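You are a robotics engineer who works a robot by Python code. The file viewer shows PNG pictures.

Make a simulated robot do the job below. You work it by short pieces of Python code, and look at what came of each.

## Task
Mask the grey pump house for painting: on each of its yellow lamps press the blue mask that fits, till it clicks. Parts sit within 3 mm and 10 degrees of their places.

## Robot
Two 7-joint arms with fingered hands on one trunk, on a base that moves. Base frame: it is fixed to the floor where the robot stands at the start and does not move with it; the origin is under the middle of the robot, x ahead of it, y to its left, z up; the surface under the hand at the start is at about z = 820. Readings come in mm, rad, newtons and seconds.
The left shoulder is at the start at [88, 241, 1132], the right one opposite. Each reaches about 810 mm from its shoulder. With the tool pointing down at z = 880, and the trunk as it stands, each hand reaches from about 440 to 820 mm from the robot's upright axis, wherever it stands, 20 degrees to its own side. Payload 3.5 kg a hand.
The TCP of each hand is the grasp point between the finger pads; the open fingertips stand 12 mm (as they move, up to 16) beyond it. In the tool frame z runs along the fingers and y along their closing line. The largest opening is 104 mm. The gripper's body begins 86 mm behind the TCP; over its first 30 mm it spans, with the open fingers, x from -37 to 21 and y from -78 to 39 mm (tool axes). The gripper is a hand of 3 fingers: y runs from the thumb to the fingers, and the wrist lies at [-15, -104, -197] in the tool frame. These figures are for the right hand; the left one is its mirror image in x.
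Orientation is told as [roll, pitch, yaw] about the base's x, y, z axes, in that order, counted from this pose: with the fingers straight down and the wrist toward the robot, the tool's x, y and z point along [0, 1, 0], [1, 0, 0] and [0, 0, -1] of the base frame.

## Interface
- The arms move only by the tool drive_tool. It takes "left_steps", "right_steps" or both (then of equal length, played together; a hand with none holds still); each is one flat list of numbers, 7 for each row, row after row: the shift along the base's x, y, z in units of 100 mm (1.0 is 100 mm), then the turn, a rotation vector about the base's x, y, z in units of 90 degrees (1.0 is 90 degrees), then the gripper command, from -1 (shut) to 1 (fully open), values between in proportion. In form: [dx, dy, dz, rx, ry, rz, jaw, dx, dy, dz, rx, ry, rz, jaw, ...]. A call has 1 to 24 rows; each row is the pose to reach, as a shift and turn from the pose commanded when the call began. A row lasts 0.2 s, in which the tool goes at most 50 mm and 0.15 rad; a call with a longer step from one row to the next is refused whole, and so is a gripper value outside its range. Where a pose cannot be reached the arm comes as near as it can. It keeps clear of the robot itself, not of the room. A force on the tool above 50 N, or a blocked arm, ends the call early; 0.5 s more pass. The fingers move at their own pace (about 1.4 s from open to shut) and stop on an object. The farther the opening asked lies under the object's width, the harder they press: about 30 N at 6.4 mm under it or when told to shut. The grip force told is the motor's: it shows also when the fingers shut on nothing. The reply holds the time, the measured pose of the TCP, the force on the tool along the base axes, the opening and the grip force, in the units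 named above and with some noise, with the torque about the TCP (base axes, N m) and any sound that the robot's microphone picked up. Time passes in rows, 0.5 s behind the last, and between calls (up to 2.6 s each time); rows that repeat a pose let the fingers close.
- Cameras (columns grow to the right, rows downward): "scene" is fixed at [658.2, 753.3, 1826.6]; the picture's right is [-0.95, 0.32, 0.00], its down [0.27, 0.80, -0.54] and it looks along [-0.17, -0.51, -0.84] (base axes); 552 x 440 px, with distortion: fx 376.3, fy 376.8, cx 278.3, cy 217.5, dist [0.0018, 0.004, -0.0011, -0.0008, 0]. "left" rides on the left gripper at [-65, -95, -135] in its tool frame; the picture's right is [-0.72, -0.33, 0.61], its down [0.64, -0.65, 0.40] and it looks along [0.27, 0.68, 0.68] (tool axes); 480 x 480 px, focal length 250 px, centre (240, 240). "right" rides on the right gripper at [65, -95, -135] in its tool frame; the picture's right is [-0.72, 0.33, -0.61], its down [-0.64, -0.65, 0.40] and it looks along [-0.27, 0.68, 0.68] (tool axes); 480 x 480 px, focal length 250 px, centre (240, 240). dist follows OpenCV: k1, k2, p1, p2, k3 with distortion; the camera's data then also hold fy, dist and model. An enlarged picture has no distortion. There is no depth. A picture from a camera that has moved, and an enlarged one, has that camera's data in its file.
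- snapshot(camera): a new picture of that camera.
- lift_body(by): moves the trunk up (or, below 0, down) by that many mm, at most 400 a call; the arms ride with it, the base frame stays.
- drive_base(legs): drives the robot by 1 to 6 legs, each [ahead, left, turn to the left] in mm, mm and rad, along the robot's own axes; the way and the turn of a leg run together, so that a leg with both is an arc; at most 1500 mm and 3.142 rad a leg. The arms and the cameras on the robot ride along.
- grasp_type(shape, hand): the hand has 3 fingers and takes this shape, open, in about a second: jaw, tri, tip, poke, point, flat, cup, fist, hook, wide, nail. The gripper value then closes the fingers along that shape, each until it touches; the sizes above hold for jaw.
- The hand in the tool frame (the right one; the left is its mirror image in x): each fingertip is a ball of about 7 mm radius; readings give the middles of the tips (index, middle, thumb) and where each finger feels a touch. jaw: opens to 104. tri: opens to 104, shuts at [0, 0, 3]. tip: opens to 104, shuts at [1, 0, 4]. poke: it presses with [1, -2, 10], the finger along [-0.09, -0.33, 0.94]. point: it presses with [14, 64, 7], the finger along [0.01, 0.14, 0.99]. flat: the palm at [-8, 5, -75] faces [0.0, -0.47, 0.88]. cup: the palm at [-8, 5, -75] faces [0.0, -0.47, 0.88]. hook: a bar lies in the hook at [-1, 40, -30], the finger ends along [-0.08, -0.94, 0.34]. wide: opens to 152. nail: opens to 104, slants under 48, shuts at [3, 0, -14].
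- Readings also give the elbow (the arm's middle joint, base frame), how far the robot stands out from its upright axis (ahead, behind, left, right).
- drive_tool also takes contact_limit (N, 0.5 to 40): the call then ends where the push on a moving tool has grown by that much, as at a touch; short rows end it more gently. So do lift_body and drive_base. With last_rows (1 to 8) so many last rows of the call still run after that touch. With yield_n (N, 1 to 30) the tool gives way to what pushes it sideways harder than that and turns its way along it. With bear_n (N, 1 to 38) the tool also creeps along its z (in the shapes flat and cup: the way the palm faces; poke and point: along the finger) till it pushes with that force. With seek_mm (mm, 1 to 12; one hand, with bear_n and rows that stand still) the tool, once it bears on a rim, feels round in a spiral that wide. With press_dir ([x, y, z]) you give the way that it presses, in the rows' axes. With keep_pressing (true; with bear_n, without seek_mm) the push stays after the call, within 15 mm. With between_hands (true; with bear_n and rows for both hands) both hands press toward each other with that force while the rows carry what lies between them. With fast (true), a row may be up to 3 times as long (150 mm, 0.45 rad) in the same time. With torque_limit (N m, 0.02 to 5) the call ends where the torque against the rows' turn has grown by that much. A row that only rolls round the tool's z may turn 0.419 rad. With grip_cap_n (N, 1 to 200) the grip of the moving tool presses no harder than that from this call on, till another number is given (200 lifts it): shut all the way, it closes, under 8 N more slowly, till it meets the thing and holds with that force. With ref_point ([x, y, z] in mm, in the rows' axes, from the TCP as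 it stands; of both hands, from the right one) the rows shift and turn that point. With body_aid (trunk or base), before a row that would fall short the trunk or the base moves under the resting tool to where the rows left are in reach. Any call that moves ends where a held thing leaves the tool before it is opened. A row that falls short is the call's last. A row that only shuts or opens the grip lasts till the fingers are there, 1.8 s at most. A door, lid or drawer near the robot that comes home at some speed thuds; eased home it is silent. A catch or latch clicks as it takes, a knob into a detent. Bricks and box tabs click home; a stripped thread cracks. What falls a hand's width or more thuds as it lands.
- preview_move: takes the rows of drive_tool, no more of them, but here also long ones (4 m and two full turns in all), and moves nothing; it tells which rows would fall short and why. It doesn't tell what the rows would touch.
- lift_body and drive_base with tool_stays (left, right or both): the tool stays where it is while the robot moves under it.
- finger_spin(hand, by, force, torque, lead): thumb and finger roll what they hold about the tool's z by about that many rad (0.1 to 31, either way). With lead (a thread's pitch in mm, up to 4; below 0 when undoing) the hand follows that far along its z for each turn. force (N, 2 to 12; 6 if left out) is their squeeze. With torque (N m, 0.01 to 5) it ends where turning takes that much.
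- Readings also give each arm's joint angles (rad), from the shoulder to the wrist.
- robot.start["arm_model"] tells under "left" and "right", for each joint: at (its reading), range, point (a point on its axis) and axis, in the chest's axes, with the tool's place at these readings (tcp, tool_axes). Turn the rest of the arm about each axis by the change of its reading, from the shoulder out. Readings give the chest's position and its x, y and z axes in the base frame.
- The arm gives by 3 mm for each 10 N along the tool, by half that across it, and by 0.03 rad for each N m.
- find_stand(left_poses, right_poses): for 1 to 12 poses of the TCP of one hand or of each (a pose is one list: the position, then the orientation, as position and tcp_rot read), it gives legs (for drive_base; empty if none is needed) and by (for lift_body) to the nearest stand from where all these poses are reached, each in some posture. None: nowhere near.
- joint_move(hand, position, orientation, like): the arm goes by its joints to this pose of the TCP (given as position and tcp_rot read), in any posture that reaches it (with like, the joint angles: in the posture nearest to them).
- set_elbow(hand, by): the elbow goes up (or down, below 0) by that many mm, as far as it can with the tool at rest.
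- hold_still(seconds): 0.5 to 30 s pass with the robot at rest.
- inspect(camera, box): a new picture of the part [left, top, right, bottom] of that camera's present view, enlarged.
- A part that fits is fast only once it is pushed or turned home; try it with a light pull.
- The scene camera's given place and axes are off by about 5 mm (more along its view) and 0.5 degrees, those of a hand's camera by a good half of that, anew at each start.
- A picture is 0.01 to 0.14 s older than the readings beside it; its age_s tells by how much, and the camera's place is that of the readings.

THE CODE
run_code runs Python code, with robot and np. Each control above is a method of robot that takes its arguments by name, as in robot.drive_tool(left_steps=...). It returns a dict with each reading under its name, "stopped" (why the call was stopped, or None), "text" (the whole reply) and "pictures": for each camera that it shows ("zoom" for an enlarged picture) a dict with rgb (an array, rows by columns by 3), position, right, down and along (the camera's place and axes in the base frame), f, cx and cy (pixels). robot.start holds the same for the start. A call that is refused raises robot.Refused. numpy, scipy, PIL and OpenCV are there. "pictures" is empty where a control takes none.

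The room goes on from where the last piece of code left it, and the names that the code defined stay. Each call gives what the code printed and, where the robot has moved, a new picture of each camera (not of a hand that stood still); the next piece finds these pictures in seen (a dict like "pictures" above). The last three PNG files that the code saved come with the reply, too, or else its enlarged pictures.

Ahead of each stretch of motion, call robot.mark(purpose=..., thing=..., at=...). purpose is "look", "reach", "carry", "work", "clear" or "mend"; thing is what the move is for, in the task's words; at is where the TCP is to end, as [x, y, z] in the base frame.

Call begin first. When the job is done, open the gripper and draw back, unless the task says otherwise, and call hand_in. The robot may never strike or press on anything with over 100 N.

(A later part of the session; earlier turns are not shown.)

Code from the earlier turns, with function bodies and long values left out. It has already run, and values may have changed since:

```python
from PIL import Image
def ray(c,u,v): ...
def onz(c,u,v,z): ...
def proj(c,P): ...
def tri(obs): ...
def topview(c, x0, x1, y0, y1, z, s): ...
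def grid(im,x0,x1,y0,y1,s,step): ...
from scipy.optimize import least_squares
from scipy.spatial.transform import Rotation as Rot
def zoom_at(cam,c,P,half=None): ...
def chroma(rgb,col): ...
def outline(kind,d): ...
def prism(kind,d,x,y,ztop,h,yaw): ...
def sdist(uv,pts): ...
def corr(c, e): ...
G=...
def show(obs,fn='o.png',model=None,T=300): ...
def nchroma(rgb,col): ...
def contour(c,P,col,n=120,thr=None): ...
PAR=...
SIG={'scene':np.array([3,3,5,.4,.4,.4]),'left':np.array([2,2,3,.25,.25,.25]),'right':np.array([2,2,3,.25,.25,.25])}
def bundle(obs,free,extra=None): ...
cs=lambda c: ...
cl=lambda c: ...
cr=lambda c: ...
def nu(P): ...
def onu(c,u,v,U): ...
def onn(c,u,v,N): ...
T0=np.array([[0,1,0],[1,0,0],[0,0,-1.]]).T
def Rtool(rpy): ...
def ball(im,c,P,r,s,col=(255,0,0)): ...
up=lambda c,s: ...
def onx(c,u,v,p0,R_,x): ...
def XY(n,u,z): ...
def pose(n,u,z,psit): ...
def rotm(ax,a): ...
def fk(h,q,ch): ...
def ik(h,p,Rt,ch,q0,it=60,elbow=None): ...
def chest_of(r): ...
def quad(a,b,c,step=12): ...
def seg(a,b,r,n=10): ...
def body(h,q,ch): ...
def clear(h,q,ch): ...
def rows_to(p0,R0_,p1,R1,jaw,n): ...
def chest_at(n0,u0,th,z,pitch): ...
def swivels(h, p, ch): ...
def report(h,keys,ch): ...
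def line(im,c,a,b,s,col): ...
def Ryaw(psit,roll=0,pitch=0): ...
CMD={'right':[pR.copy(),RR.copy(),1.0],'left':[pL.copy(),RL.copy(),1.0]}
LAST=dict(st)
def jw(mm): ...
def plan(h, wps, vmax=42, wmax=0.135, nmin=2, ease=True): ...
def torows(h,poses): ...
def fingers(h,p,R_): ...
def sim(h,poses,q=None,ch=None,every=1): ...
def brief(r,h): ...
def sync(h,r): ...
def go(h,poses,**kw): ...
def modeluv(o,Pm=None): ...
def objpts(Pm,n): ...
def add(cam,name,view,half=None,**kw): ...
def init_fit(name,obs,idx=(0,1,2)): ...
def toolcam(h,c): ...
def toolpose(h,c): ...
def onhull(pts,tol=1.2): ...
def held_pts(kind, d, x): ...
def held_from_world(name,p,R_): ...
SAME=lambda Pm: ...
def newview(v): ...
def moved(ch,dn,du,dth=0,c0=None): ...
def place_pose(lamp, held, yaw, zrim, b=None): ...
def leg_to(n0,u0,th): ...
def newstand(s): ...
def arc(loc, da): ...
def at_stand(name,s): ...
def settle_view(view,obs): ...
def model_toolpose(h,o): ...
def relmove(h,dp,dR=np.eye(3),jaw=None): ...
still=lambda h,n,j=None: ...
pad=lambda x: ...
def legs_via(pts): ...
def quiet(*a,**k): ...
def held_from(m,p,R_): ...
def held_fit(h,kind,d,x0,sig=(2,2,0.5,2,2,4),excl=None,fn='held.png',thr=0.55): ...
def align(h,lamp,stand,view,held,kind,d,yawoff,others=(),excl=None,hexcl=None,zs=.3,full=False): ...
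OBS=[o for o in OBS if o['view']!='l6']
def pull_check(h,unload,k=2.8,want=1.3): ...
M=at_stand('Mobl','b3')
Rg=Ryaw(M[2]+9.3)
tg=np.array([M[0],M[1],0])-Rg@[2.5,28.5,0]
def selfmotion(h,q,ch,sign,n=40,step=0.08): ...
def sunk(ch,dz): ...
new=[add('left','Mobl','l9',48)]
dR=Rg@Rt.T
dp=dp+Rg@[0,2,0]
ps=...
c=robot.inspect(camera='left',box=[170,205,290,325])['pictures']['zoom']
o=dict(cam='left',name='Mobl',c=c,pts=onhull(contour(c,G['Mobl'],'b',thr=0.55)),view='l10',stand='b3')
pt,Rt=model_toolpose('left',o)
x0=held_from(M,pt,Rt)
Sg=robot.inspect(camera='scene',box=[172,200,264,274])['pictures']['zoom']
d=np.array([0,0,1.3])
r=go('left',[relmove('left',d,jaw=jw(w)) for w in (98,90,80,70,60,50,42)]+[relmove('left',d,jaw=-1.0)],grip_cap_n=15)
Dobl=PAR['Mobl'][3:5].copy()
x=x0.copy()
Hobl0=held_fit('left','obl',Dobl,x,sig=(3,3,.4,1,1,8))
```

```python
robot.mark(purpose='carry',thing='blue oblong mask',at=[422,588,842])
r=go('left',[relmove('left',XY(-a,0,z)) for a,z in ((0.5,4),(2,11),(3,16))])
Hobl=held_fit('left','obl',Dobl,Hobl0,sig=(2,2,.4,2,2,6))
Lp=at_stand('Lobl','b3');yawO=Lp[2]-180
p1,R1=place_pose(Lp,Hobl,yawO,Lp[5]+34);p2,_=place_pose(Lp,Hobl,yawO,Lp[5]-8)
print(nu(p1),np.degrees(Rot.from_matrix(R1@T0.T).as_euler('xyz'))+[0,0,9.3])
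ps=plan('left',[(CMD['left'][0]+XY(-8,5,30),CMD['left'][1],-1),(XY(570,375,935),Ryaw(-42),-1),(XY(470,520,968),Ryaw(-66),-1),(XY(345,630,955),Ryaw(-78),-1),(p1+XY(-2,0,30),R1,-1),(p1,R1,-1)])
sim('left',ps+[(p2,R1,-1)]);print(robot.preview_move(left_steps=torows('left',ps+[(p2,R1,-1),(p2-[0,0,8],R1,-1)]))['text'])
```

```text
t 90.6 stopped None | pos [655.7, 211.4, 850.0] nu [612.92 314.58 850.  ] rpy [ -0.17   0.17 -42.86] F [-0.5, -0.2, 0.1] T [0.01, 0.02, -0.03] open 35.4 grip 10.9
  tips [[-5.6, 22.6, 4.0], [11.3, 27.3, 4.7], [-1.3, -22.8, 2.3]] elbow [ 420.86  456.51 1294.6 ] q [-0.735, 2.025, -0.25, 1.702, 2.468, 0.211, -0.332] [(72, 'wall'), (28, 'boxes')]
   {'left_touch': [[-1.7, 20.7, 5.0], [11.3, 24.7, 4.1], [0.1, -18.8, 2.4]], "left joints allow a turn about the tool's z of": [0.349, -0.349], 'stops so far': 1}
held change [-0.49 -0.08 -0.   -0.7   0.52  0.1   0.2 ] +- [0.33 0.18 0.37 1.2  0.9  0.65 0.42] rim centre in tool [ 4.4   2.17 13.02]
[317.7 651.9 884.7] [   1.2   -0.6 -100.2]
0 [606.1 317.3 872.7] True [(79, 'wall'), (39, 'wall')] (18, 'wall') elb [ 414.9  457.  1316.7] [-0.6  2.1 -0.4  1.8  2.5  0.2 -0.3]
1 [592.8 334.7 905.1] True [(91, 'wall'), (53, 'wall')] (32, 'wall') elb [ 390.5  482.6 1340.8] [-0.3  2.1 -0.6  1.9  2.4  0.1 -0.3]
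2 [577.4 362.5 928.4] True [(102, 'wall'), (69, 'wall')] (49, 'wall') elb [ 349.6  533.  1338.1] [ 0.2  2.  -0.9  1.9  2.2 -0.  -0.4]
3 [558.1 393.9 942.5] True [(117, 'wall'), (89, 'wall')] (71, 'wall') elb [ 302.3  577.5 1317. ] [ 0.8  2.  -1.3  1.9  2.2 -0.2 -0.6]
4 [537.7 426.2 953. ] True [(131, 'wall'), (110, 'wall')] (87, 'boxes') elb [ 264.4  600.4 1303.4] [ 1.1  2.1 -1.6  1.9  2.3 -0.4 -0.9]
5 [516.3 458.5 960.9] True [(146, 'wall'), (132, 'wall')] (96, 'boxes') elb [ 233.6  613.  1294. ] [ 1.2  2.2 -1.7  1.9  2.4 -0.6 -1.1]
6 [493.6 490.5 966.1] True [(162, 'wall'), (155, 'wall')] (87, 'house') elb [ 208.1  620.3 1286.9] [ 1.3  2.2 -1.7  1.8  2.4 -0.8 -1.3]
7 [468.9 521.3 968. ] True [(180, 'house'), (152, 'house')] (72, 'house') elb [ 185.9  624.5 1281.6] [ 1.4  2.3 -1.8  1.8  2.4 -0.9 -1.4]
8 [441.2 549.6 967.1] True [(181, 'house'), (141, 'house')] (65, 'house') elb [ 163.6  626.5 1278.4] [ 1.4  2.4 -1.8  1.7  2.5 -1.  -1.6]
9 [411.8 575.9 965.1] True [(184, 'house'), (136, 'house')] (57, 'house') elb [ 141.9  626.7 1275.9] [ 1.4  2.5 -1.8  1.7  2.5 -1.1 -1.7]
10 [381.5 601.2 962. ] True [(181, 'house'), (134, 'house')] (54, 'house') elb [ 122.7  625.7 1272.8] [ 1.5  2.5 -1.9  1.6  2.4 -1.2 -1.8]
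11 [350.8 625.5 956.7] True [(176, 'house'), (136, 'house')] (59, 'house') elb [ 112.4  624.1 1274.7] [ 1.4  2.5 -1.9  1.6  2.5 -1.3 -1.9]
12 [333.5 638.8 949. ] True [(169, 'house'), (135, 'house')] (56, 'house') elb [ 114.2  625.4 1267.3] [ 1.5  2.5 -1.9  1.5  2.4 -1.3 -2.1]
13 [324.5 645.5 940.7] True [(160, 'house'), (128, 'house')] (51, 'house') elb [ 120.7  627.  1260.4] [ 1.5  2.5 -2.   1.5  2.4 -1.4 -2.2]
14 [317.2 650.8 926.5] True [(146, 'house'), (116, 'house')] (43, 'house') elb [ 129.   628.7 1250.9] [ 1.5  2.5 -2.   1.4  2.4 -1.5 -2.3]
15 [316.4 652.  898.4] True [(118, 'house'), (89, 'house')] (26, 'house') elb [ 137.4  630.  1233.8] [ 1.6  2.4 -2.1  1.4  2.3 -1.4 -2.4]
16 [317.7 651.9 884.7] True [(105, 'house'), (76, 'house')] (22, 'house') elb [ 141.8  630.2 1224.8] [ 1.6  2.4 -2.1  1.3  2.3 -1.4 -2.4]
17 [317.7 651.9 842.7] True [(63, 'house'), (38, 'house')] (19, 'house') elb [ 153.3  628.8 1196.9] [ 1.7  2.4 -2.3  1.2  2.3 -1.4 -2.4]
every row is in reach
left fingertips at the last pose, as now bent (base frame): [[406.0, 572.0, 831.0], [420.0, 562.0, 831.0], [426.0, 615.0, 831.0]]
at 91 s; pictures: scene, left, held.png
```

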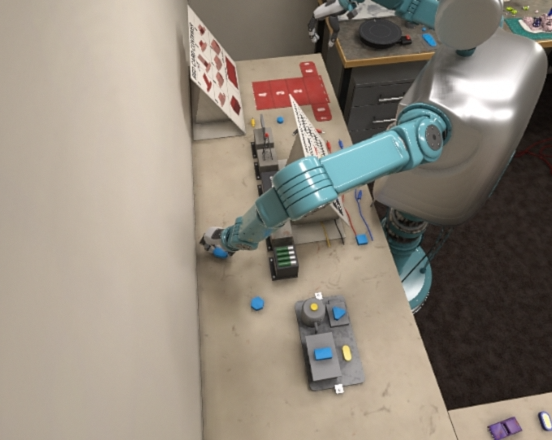

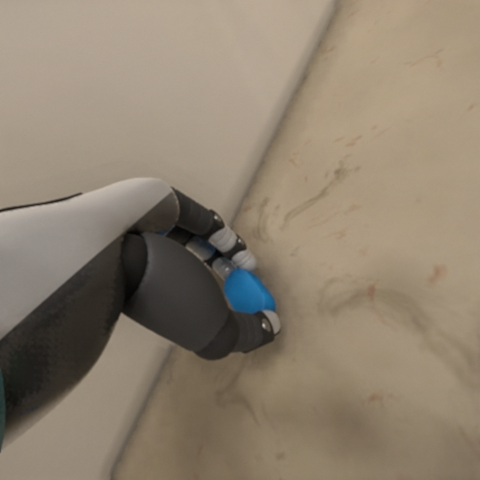

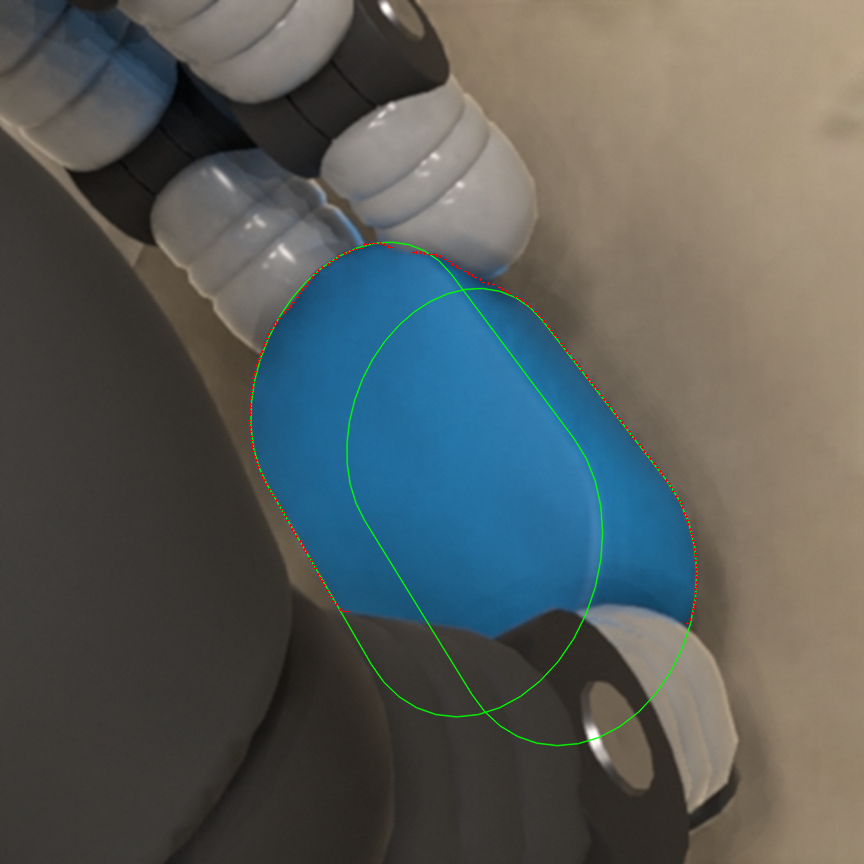

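```python
ps=plan('left',[(CMD['left'][0]+XY(-8,5,30),CMD['left'][1],-1),(XY(570,375,935),Ryaw(-44),-1),(XY(470,520,968),Ryaw(-72),-1),(XY(345,630,950),Ryaw(-95),-1),(p1+XY(-1,0,28),R1,-1),(p1,R1,-1)])
t=robot.preview_move(left_steps=torows('left',ps+[(p2,R1,-1),(p2-[0,0,8],R1,-1)]))['text'];print(t)
if t.startswith('every'):
    r=go('left',ps)
    Hobl,dp,dR=align('left','Lobl','b3','l11',Hobl,'obl',Dobl,180)
```

```text
every row is in reach
left fingertips at the last pose, as now bent (base frame): [[406.0, 572.0, 831.0], [420.0, 562.0, 831.0], [426.0, 615.0, 831.0]]
t 94.5 stopped None | pos [419.1, 590.6, 882.3] nu [318.15 650.57 882.3 ] rpy [   1.03   -0.69 -109.61] F [0.5, 0.1, -0.4] T [0.01, -0.03, -0.01] open 36.0 grip 14.8
  tips [[-6.6, 21.4, 3.1], [10.9, 29.3, 3.6], [-0.3, -22.7, 2.8]] elbow [ 148.64  628.18 1228.9 ] q [1.604, 2.405, -2.152, 1.328, 2.349, -1.41, -2.398] [(103, 'house'), (74, 'house')]
   {'left_touch': [[-1.3, 18.7, 3.1], [10.0, 23.9, 4.0], [0.5, -18.2, 3.1]], "left joints allow a turn about the tool's z of": [1.222, -0.873], 'stops so far': 1}
held change [ 0.99  1.02  0.16 -0.35 -0.25 -0.41  0.43] +- [0.27 0.15 0.28 0.91 0.7  0.66 0.42] rim centre in tool [ 5.58  2.96 12.89]
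view [-0.09 -0.16  0.05  0.01 -0.01 -0.  ] model tool [418.69 590.04 883.25] cam tool [418.78 590.21 883.14] read [419.1, 590.6, 882.3] cmd [418.84 592.02 884.65] 
rim centre off [ -0.64   3.18 -32.76] delta [ -0.82   3.04 -32.77] [ 0.4  -0.58  0.58]
at 94 s; pictures: scene, left, held.png, post.png
```

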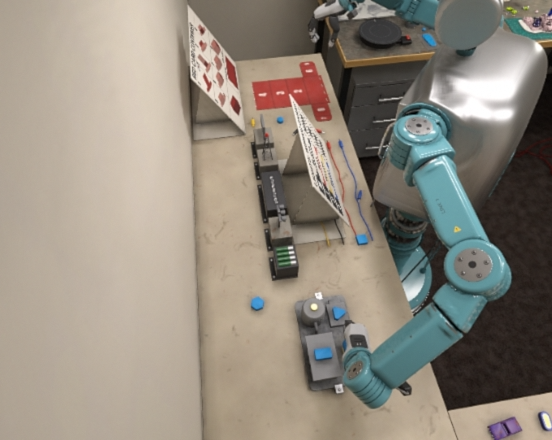

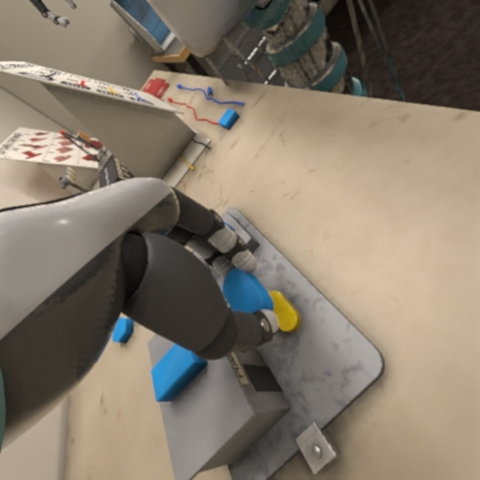

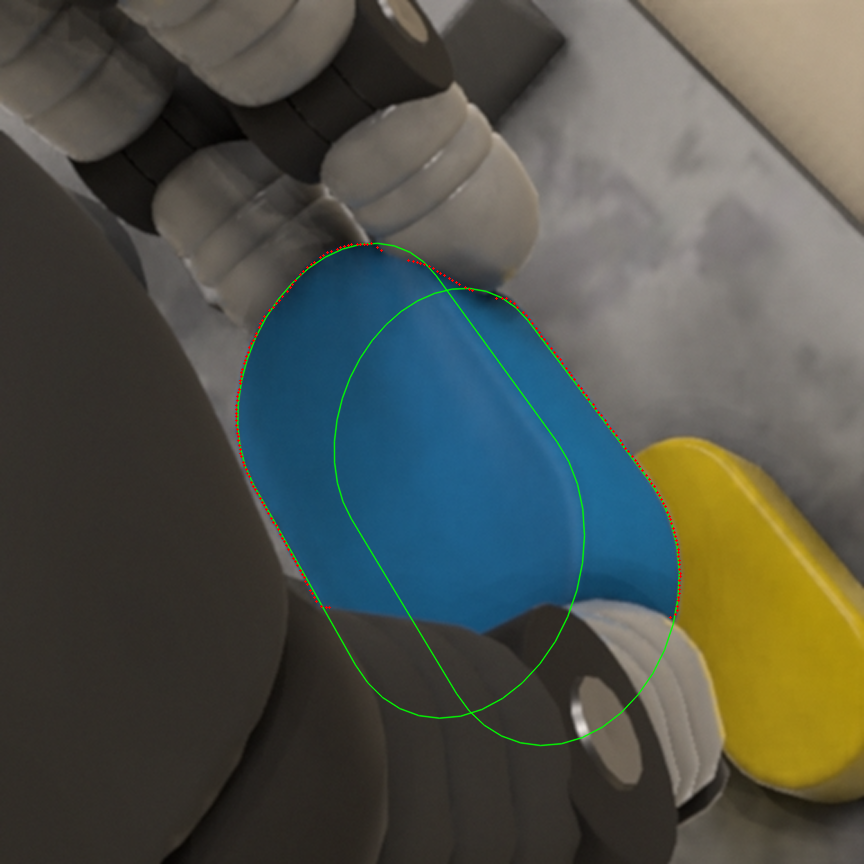

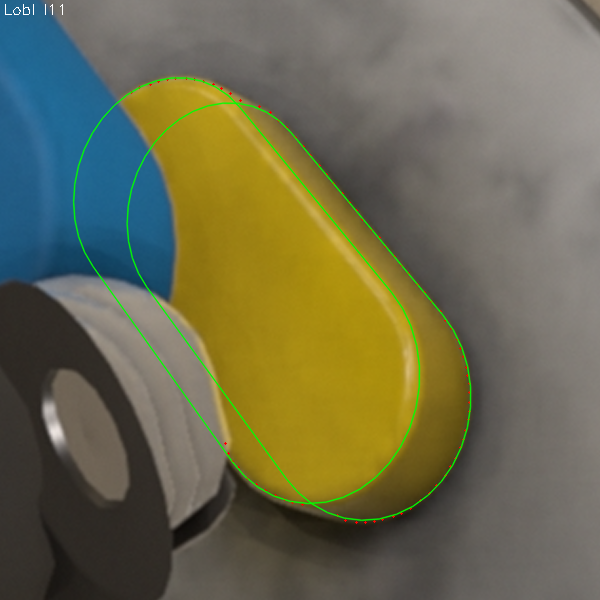

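```python
r=go('left',plan('left',[relmove('left',dp*[1,.8,1]+[0,0,4],dR)],vmax=14,nmin=3))
Hobl,dp,dR=align('left','Lobl','b3','l12',Hobl,'obl',Dobl,180)
```

```text
t 95.6 stopped None | pos [418.9, 594.2, 855.2] nu [317.37 654.09 855.2 ] rpy [   1.49   -0.17 -109.03] F [-0.5, 0.1, -0.5] T [-0.03, 0.02, -0.01] open 36.0 grip 15.1
  tips [[-6.6, 21.4, 3.1], [10.9, 29.3, 3.6], [-0.3, -22.7, 2.8]] elbow [ 152.44  629.71 1212.9 ] q [1.67, 2.382, -2.246, 1.272, 2.349, -1.361, -2.44] [(76, 'house'), (48, 'house')]
   {'left_touch': [[-1.7, 18.2, 2.9], [10.3, 23.5, 3.8], [0.2, -17.6, 2.7]], "left joints allow a turn about the tool's z of": [1.222, -0.873], 'stops so far': 1}
held change [ 0.   -0.01  0.04 -0.21 -0.14 -0.11  0.32] +- [0.27 0.15 0.28 0.91 0.71 0.68 0.42] rim centre in tool [ 5.57  2.97 12.85]
view [ 0.43  0.26 -0.13 -0.01  0.01 -0.01] model tool [418.19 592.01 853.86] cam tool [418.22 591.54 854.17] read [418.9, 594.2, 855.2] cmd [418.02 594.45 855.88] 
rim centre off [-0.32  1.11 -3.44] delta [-0.36  1.04 -3.43] [ 0.26 -0.19  0.08]
at 96 s; pictures: scene, left, held.png, post.png
```

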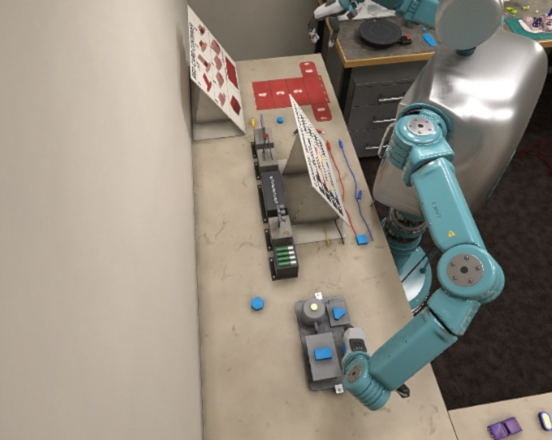

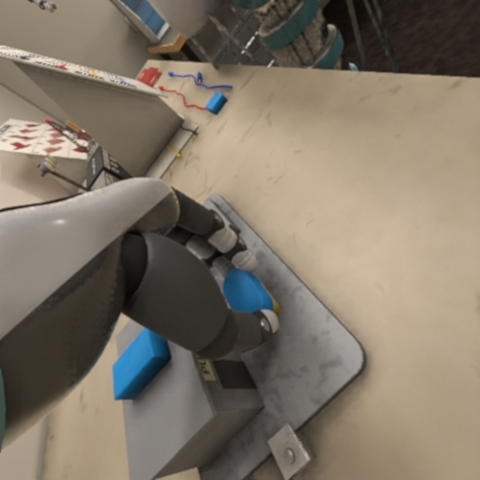

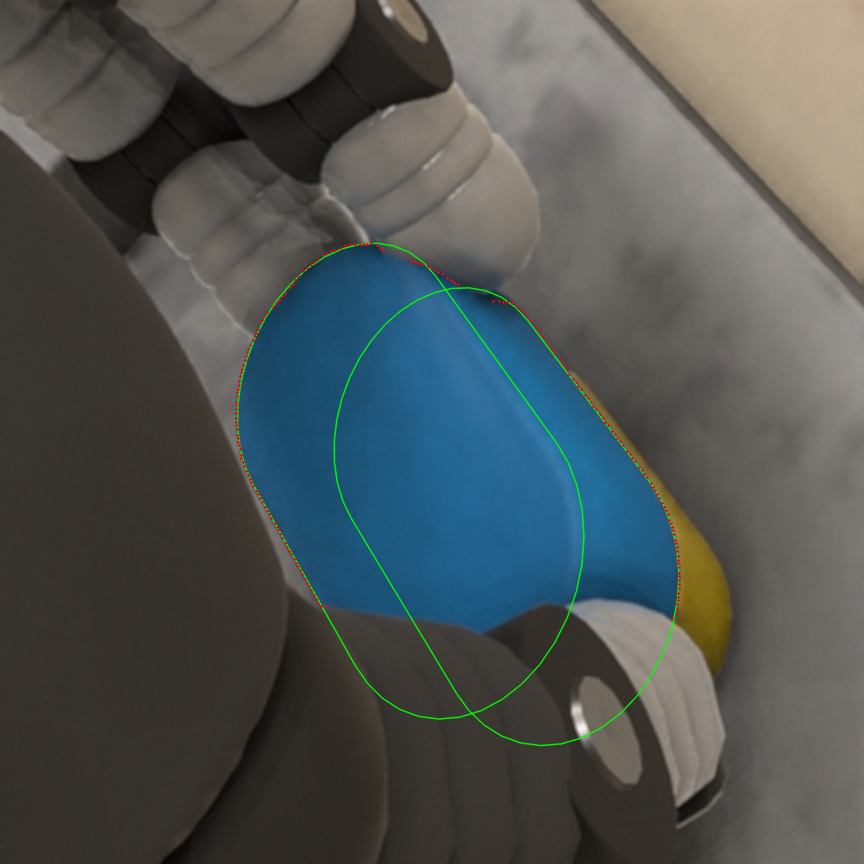

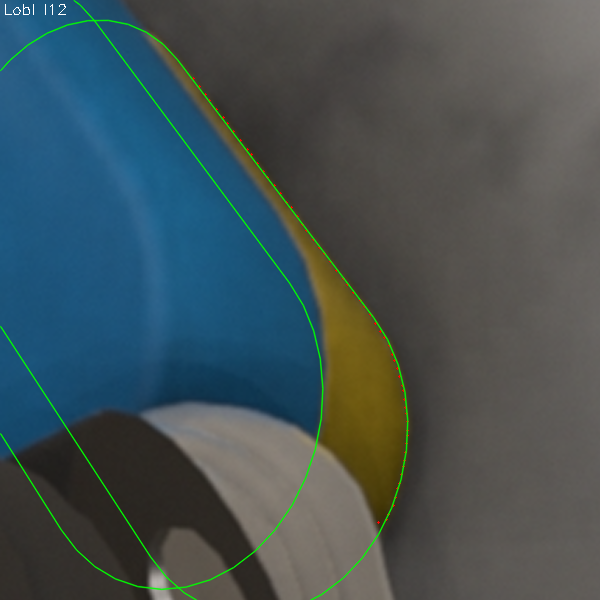

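```python
robot.mark(purpose='work',thing='blue oblong mask on the oblong lamp',at=[float(x) for x in CMD['left'][0]+dp-[0,0,8]])
dp=dp*[1,.7,1]
ztop=LAST['left_position'][2]+dp[2]
ps=[relmove('left',dp*[.8,.8,.45],dR),relmove('left',dp+[0,0,0.3],dR)]+[relmove('left',dp-[0,0,z],dR) for z in (2.5,5,7.5)]
r=go('left',ps,contact_limit=5)
print('depth',ztop-r['left_position'][2])
if ztop-r['left_position'][2]>5.5:
    r=go('left',[relmove('left',np.array([0,0,-z])) for z in (2.5,5,6.5,7,7,7)])
c=robot.inspect(camera='left',box=[195,240,305,350])['pictures']['zoom'];Image.fromarray(up(c,1.5)).save('a.png')
```

```text
t 97.0 stopped None | pos [418.0, 594.7, 844.5] nu [316.4  654.43 844.5 ] rpy [   2.01    0.23 -109.15] F [-1.0, -1.9, 0.6] T [-0.03, 0.0, 0.0] open 35.2 grip 14.9
  tips [[-5.8, 21.9, 2.7], [12.2, 29.9, 3.8], [-0.9, -23.2, 3.4]] elbow [ 153.25  629.74 1207.3 ] q [1.7, 2.382, -2.272, 1.26, 2.335, -1.344, -2.452] [(67, 'house'), (40, 'house')]
   {'left_touch': [[-1.6, 19.0, 3.0], [11.2, 24.1, 4.6], [0.0, -17.5, 3.3]], "left joints allow a turn about the tool's z of": [1.222, -0.873], 'stops so far': 1}
depth 7.267856354970718
t 98.2 stopped None | pos [419.2, 594.1, 840.0] nu [317.68 654.04 840.  ] rpy [   2.01    0.11 -109.03] F [-1.4, -2.3, 7.7] T [-0.06, 0.0, -0.03] open 34.9 grip 14.8
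  tips [[-5.8, 21.9, 2.7], [12.2, 29.9, 3.8], [-0.5, -21.6, 3.2]] elbow [ 156.69  632.23 1205.8 ] q [1.719, 2.375, -2.288, 1.241, 2.332, -1.346, -2.459] [(64, 'house'), (38, 'house')]
   {'left_mean force': [-0.91, -2.23, 7.77], 'left_touch': [[-3.3, 19.3, 4.3], [10.8, 25.1, 4.0], [-0.3, -18.0, 3.7]], 'right_mean force': [-0.42, 0.21, -0.06], "left joints allow a turn about the tool's z of": [1.222, -0.873], 'heard': 'snap', 'stops so far': 1}
at 98 s; pictures: scene, left, a.png
```

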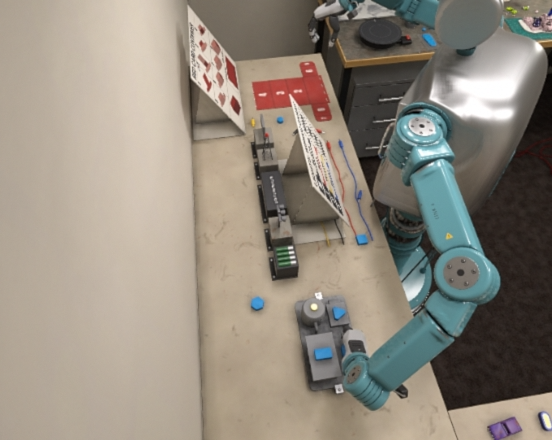

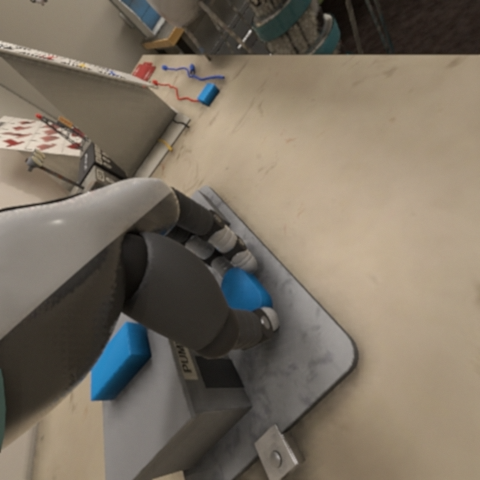

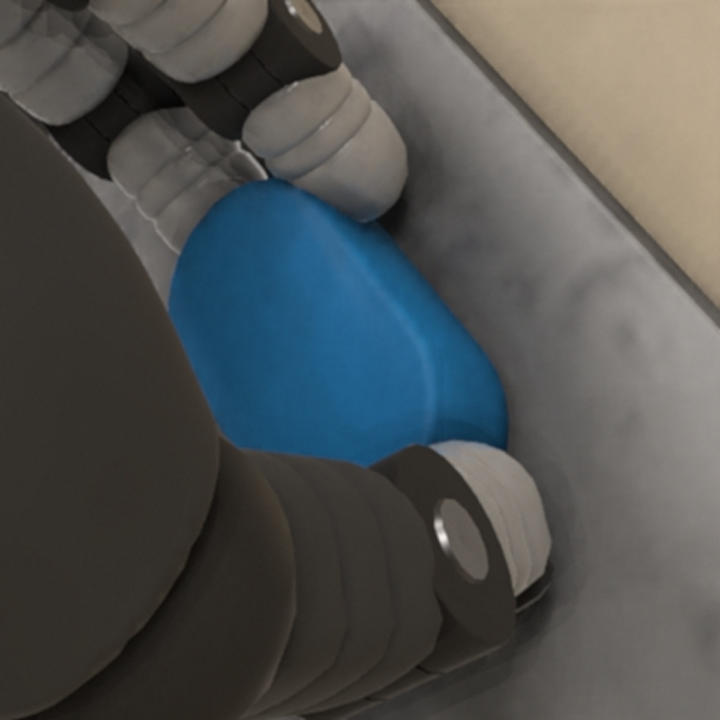

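```python
r=go('left',[relmove('left',np.array([-0.3,-0.6,2.6])*s) for s in (0.5,1,1,1,1)])
for i in range(3):
    F=np.array(r['left_mean force'])
    if 'heard' in r or F[2]<-0.8: break
    dz=min((F[2]+1.3)/3.2,1.1);dxy=np.clip(F[:2]*0.15,-.5,.5)
    r=go('left',[relmove('left',np.r_[dxy,dz]*s) for s in (0.7,1,1,1,1)])
```

```text
t 99.3 stopped None | pos [419.1, 593.9, 840.4] nu [317.61 653.82 840.4 ] rpy [   2.01    0.34 -108.98] F [0.9, -0.4, 3.0] T [0.0, -0.03, 0.03] open 34.9 grip 14.7
  tips [[-6.2, 21.2, 2.5], [10.9, 28.8, 4.5], [-0.5, -21.6, 3.2]] elbow [ 154.11  627.55 1202.7 ] q [1.714, 2.381, -2.283, 1.251, 2.332, -1.34, -2.454] [(64, 'house'), (38, 'house')]
   {'left_mean force': [1.11, -1.59, 3.96], 'left_touch': [[-1.8, 18.7, 3.2], [10.3, 25.6, 3.8], [-0.3, -17.9, 2.8]], 'right_mean force': [0.02, -0.33, -0.03], "left joints allow a turn about the tool's z of": [1.222, -0.873], 'stops so far': 1}
t 100.4 stopped None | pos [419.0, 593.7, 841.8] nu [317.55 653.61 841.8 ] rpy [   2.01    0.4  -108.92] F [0.6, -0.9, 1.1] T [-0.02, 0.0, 0.07] open 34.7 grip 15.4
  tips [[-6.2, 21.2, 2.5], [10.9, 28.8, 4.5], [-0.2, -22.9, 3.0]] elbow [ 153.28  630.76 1205.  ] q [1.712, 2.381, -2.281, 1.255, 2.33, -1.339, -2.452] [(65, 'house'), (39, 'house')]
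   {'left_mean force': [-0.03, -1.17, 0.81], 'left_touch': [[-2.1, 18.6, 3.1], [10.3, 24.8, 4.8], [0.9, -17.8, 3.1]], 'right_mean force': [-0.25, 0.11, 0.24], "left joints allow a turn about the tool's z of": [1.222, -0.873], 'stops so far': 1}
t 101.5 stopped None | pos [418.9, 593.6, 841.9] nu [317.47 653.49 841.9 ] rpy [   2.01    0.4  -108.92] F [0.2, 0.4, 0.1] T [-0.02, 0.01, 0.1] open 34.8 grip 14.7
  tips [[-6.2, 21.2, 2.5], [10.9, 28.8, 4.5], [-0.2, -22.9, 3.0]] elbow [ 153.28  630.76 1205.  ] q [1.71, 2.382, -2.281, 1.257, 2.33, -1.339, -2.45] [(63, 'house'), (37, 'house')]
   {'left_mean force': [0.03, -0.64, 0.5], 'left_touch': [[-2.4, 18.9, 2.9], [10.9, 25.4, 4.0], [1.1, -17.4, 2.6]], 'right_mean force': [0.07, -0.28, 0.02], "left joints allow a turn about the tool's z of": [1.222, -0.873], 'stops so far': 1}
t 102.6 stopped None | pos [418.7, 593.4, 842.6] nu [317.3  653.26 842.6 ] rpy [   2.01    0.4  -109.03] F [-0.5, -0.8, -0.1] T [-0.05, 0.01, 0.0] open 34.5 grip 14.8
  tips [[-6.2, 21.2, 2.5], [10.1, 28.6, 4.4], [0.6, -22.7, 3.1]] elbow [ 156.14  630.62 1207.8 ] q [1.707, 2.382, -2.278, 1.258, 2.33, -1.34, -2.45] [(64, 'house'), (38, 'house')]
   {'left_mean force': [-0.31, 0.29, -0.03], 'left_touch': [[-2.4, 19.2, 3.4], [9.8, 25.7, 3.6], [2.6, -18.4, 3.1]], 'right_mean force': [0.24, 0.21, -0.11], "left joints allow a turn about the tool's z of": [1.222, -0.873], 'heard': 'pop', 'stops so far': 1}
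at 103 s; pictures: scene
```

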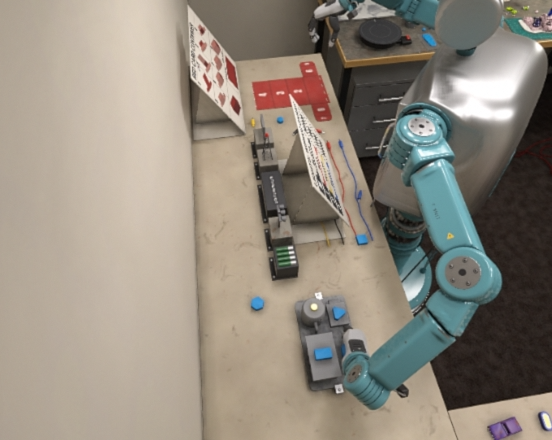

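```python
Hobl2=held_fit('left','obl',Dobl,Hobl,sig=(2,2,1,2,2,6))
```

```text
held change [ 0.38  0.51  0.33 -0.95 -0.39 -0.71  0.19] +- [0.6  0.33 0.72 1.57 0.98 0.79 0.54] rim centre in tool [ 6.15  3.26 12.54]
at 103 s; pictures: held.png
```

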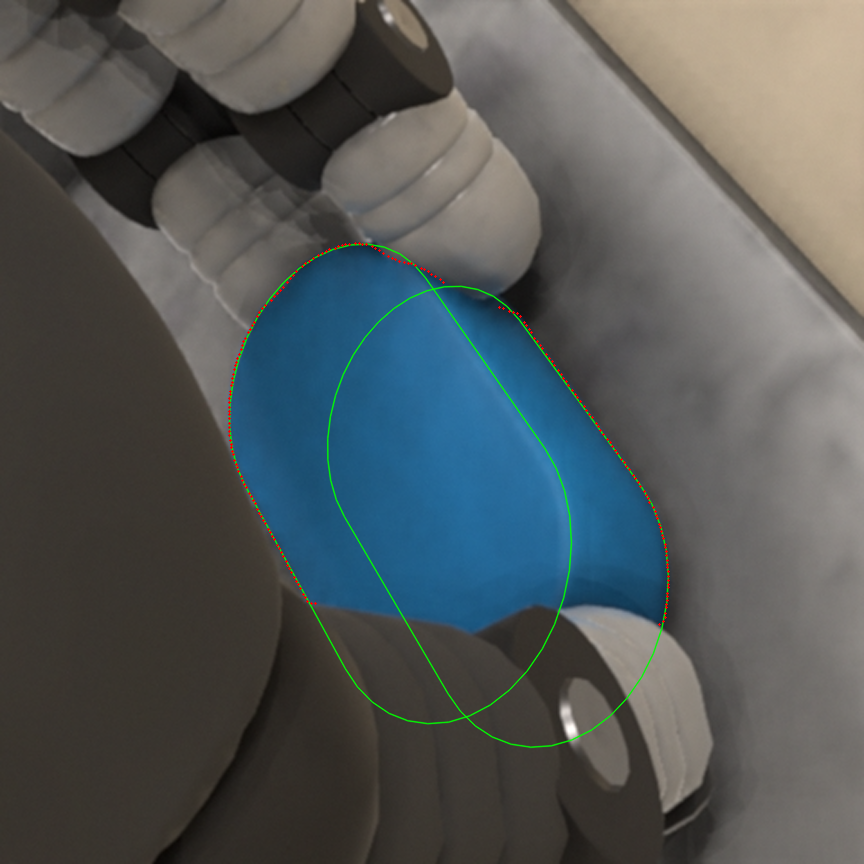

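```python
def objpts(Pm,n):
    p=Pm[n]
    if n[0] in 'MN': return prism(n[1:],p[3:5],p[0],p[1],Pm['zM'][0],Pm['hM'][0],p[2])
    if n[0]=='S': return prism(n[1:],Pm['M'+n[1:]][3:5],p[0],p[1],p[3],Pm['hM'][0],p[2])
    return prism(n[1:],p[3:5],p[0],p[1],p[5],Pm['hL'][0],p[2])
PAR['Srect']=np.array([*PAR['Lrect'][:3],894.9]);G['Srect']=(*PAR['Lrect'][:2],889)
now=robot.snapshot(camera='left')['pictures']['left']
for nm,pic in (('press',seen['left']),('now',now)):
    newview('tmp');SIG['v_tmp']=np.array([3,3,3,.08,.08,.08])
    o=dict(cam='left',name='Srect',c=pic,pts=contour(pic,G['Srect'],'b',thr=0.55),view='tmp',stand='b3');o['pts']=onhull(o['pts'],0.6)
    def f(x):
        Pm=dict(PAR);Pm['v_tmp']=x;return np.r_[sdist(modeluv(o,Pm),o['pts']),x/SIG['v_tmp']]
    PAR['v_tmp']=least_squares(f,np.zeros(6),loss='cauchy',f_scale=.7).x
    print(nm,'cam tool',toolpose('left',pic)[0],'model tool',model_toolpose('left',o)[0])
del PAR['v_tmp']
Image.fromarray(np.hstack([up(seen['left'],2),up(now,2)])).save('a.png')
Sg=robot.inspect(camera='scene',box=[290,310,382,384])['pictures']['zoom'];Image.fromarray(up(Sg,1.5)).save('b.png')
```

```text
press cam tool [418.3 593.8 842.6] model tool [414.2 595.6 844.9]
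now cam tool [418.3 593.8 842.6] model tool [414.  595.5 845. ]
at 103 s; pictures: a.png, b.png
```

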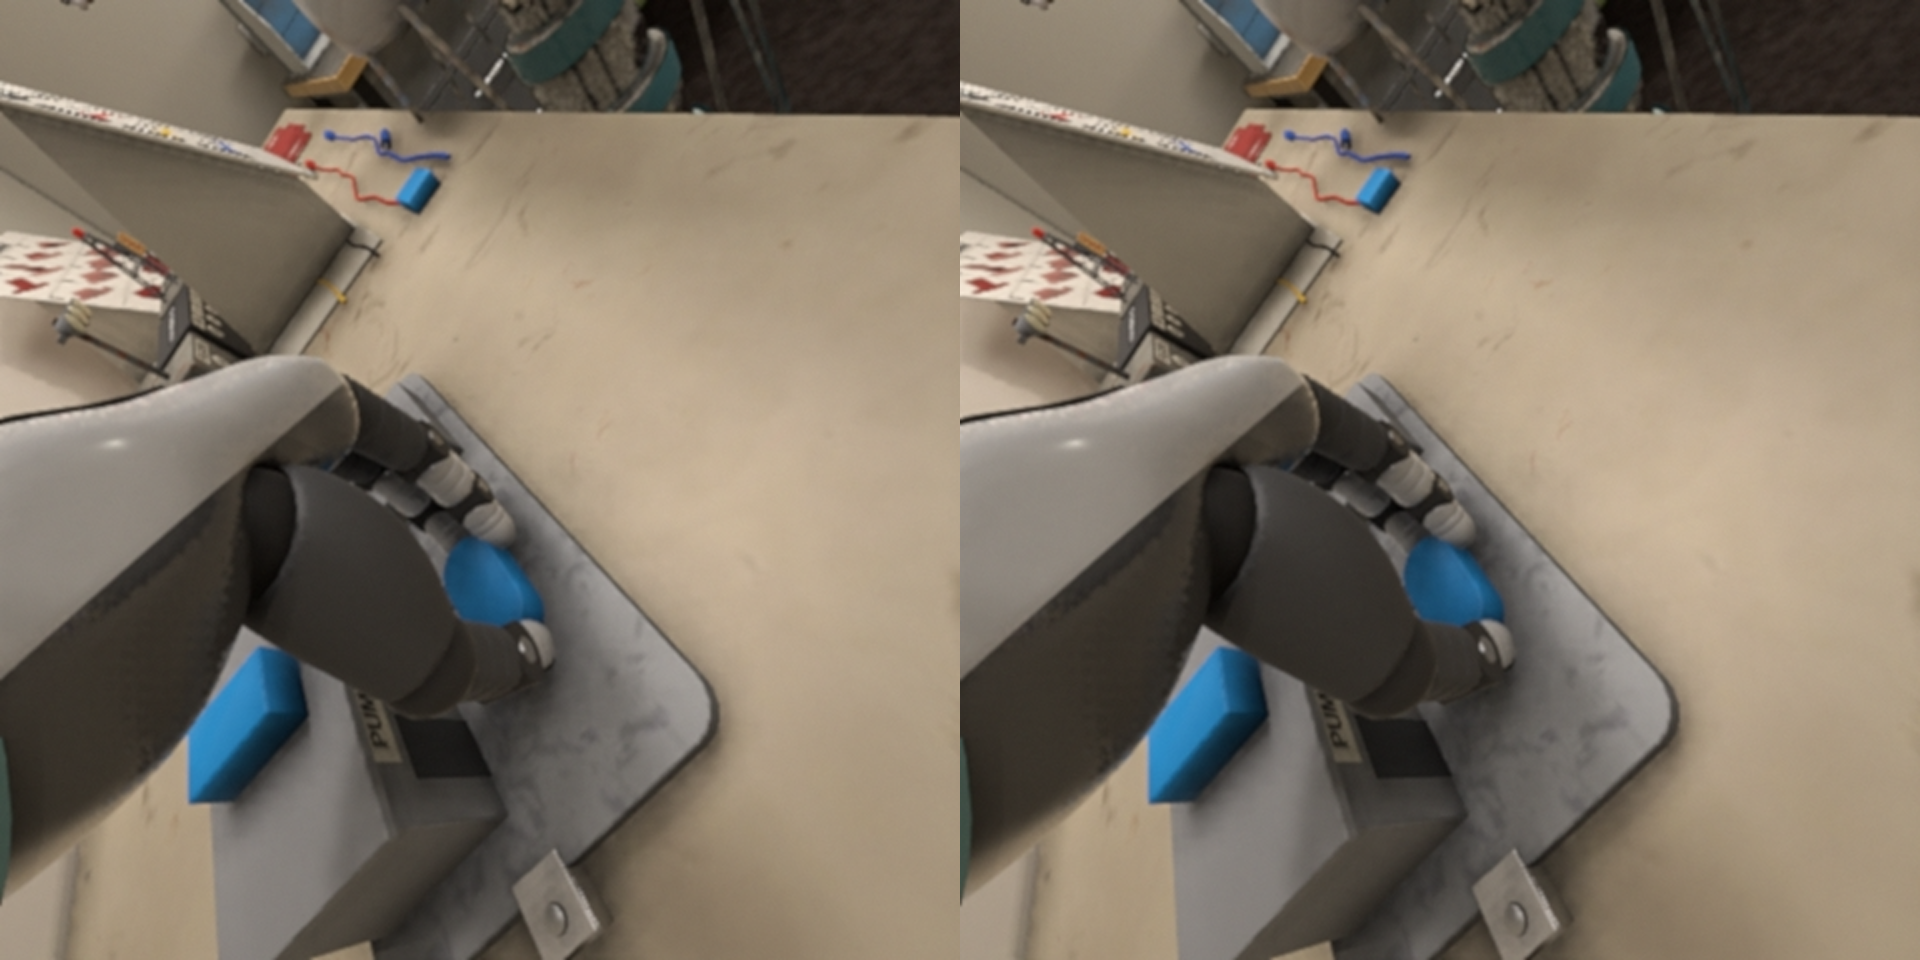

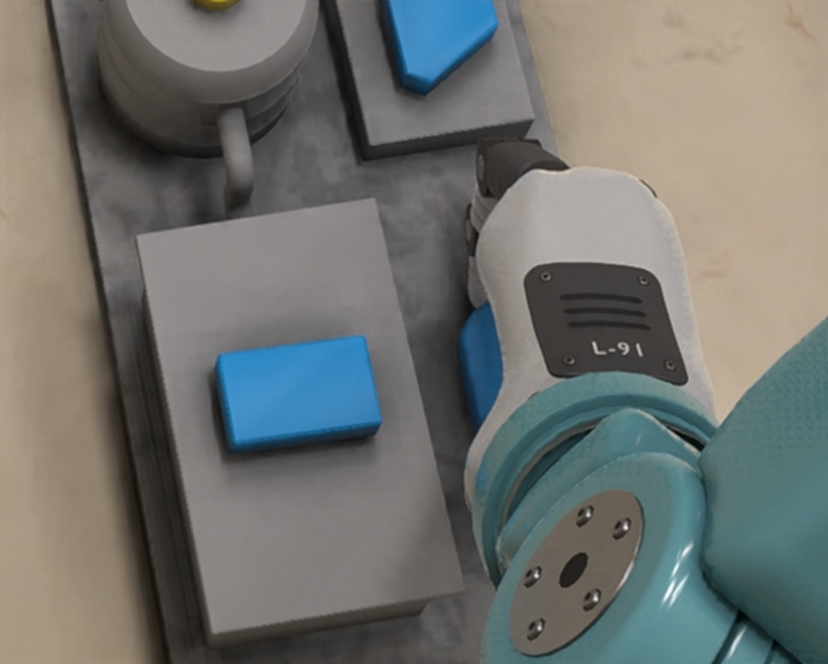

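```python
r=go('left',[relmove('left',np.array([0,0,z])) for z in (3.5,7.5,10,10)])
Hobl,dp,dR=align('left','Lobl','b3','l13',Hobl2,'obl',Dobl,180)
```

```text
t 103.6 stopped None | pos [417.4, 594.7, 853.1] nu [315.81 654.34 853.1 ] rpy [   2.01    0.4  -109.03] F [-0.4, 0.0, 0.5] T [0.03, -0.01, 0.0] open 35.8 grip 15.3
  tips [[-6.2, 21.2, 2.5], [10.1, 29.1, 2.7], [1.5, -22.8, 2.3]] elbow [ 147.85  629.26 1213.7 ] q [1.677, 2.396, -2.244, 1.285, 2.334, -1.349, -2.438] [(74, 'house'), (47, 'house')]
   {'left_touch': [[-1.6, 18.6, 3.6], [10.0, 24.4, 3.3], [1.7, -18.3, 1.6]], "left joints allow a turn about the tool's z of": [1.222, -0.873], 'stops so far': 1}
held change [ 0.12  0.24  0.06 -0.   -0.64 -0.33  0.19] +- [0.27 0.16 0.28 0.9  0.73 0.74 0.42] rim centre in tool [ 6.41  3.35 12.5 ]
view [-0.54 -0.47  0.21  0.02 -0.02  0.  ] model tool [416.82 593.16 852.72] cam tool [416.92 593.85 852.3 ] read [417.4, 594.7, 853.1] cmd [417.53 594.07 852.87] 
rim centre off [ 0.25  0.5  -2.71] delta [ 0.01  0.23 -2.71] [ 0.74 -0.68  1.1 ]
at 104 s; pictures: scene, left, held.png, post.png
```

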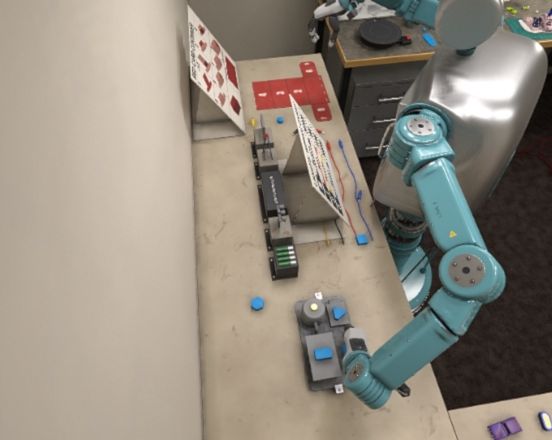

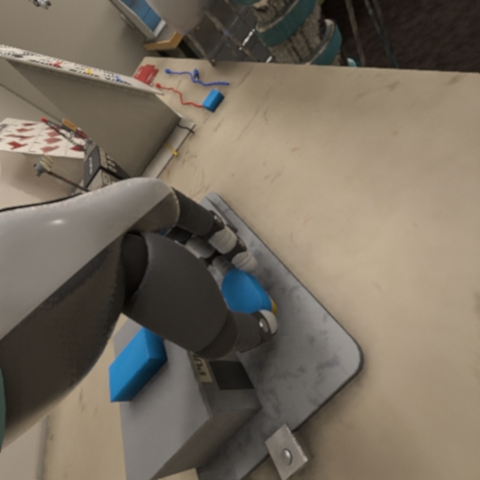

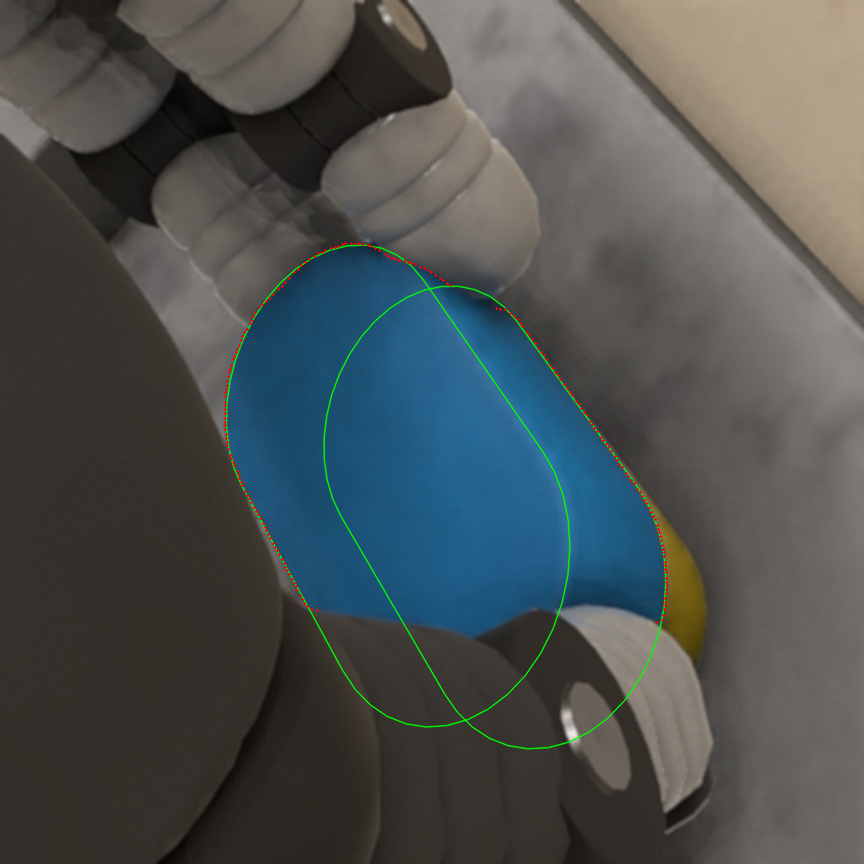

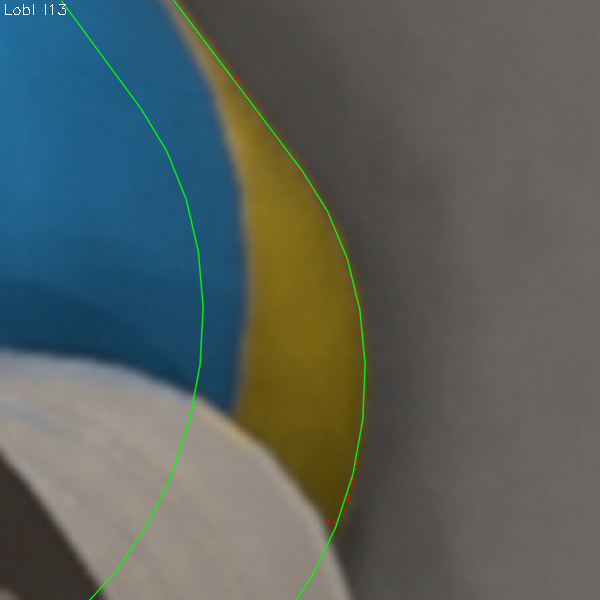

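```python
rv=Rot.from_matrix(dR).as_rotvec()*[.5,.5,1];dR=Rot.from_rotvec(rv).as_matrix()
ps=[relmove('left',dp*[1,1,.6],dR)]+[relmove('left',dp-[0,0,z],dR) for z in (1.5,4.5,7,8.5)]
r=go('left',ps,contact_limit=5)
if r['left_position'][2]<845.5:
    r=go('left',[relmove('left',np.array([0,0,-z])) for z in (3,6,8.5,9.5,9.5,9.5)])
```

```text
t 105.0 stopped None | pos [417.4, 593.8, 842.4] nu [315.95 653.45 842.4 ] rpy [   2.01    0.8  -107.89] F [-0.6, -0.7, 2.1] T [-0.04, -0.05, -0.02] open 35.1 grip 14.7
  tips [[-6.2, 21.2, 2.5], [11.2, 28.6, 3.9], [0.1, -23.0, 3.1]] elbow [ 147.62  628.82 1207.  ] q [1.709, 2.395, -2.272, 1.271, 2.325, -1.326, -2.431] [(64, 'house'), (37, 'house')]
   {'left_touch': [[-1.9, 18.6, 2.9], [9.3, 24.3, 3.1], [1.6, -17.6, 3.0]], "left joints allow a turn about the tool's z of": [1.222, -0.873], 'stops so far': 1}
t 106.2 stopped None | pos [418.3, 594.2, 839.5] nu [316.78 653.99 839.5 ] rpy [   2.01    0.8  -107.66] F [0.7, 0.9, 22.0] T [-0.02, 0.03, -0.06] open 36.4 grip 15.0
  tips [[-6.9, 20.2, 2.9], [12.2, 29.6, 3.3], [0.5, -22.7, 2.4]] elbow [ 151.31  626.69 1202.  ] q [1.721, 2.391, -2.281, 1.257, 2.323, -1.33, -2.435] [(64, 'house'), (38, 'house')]
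   {'left_mean force': [0.36, 0.69, 21.16], 'left_touch': [[-5.4, 19.1, 6.9], [10.1, 24.4, 5.2], [-0.9, -20.9, 4.1]], 'right_mean force': [-0.14, -0.11, -0.04], "left joints allow a turn about the tool's z of": [1.222, -0.873], 'heard': 'snap', 'stops so far': 1}
at 106 s; pictures: scene, left
```

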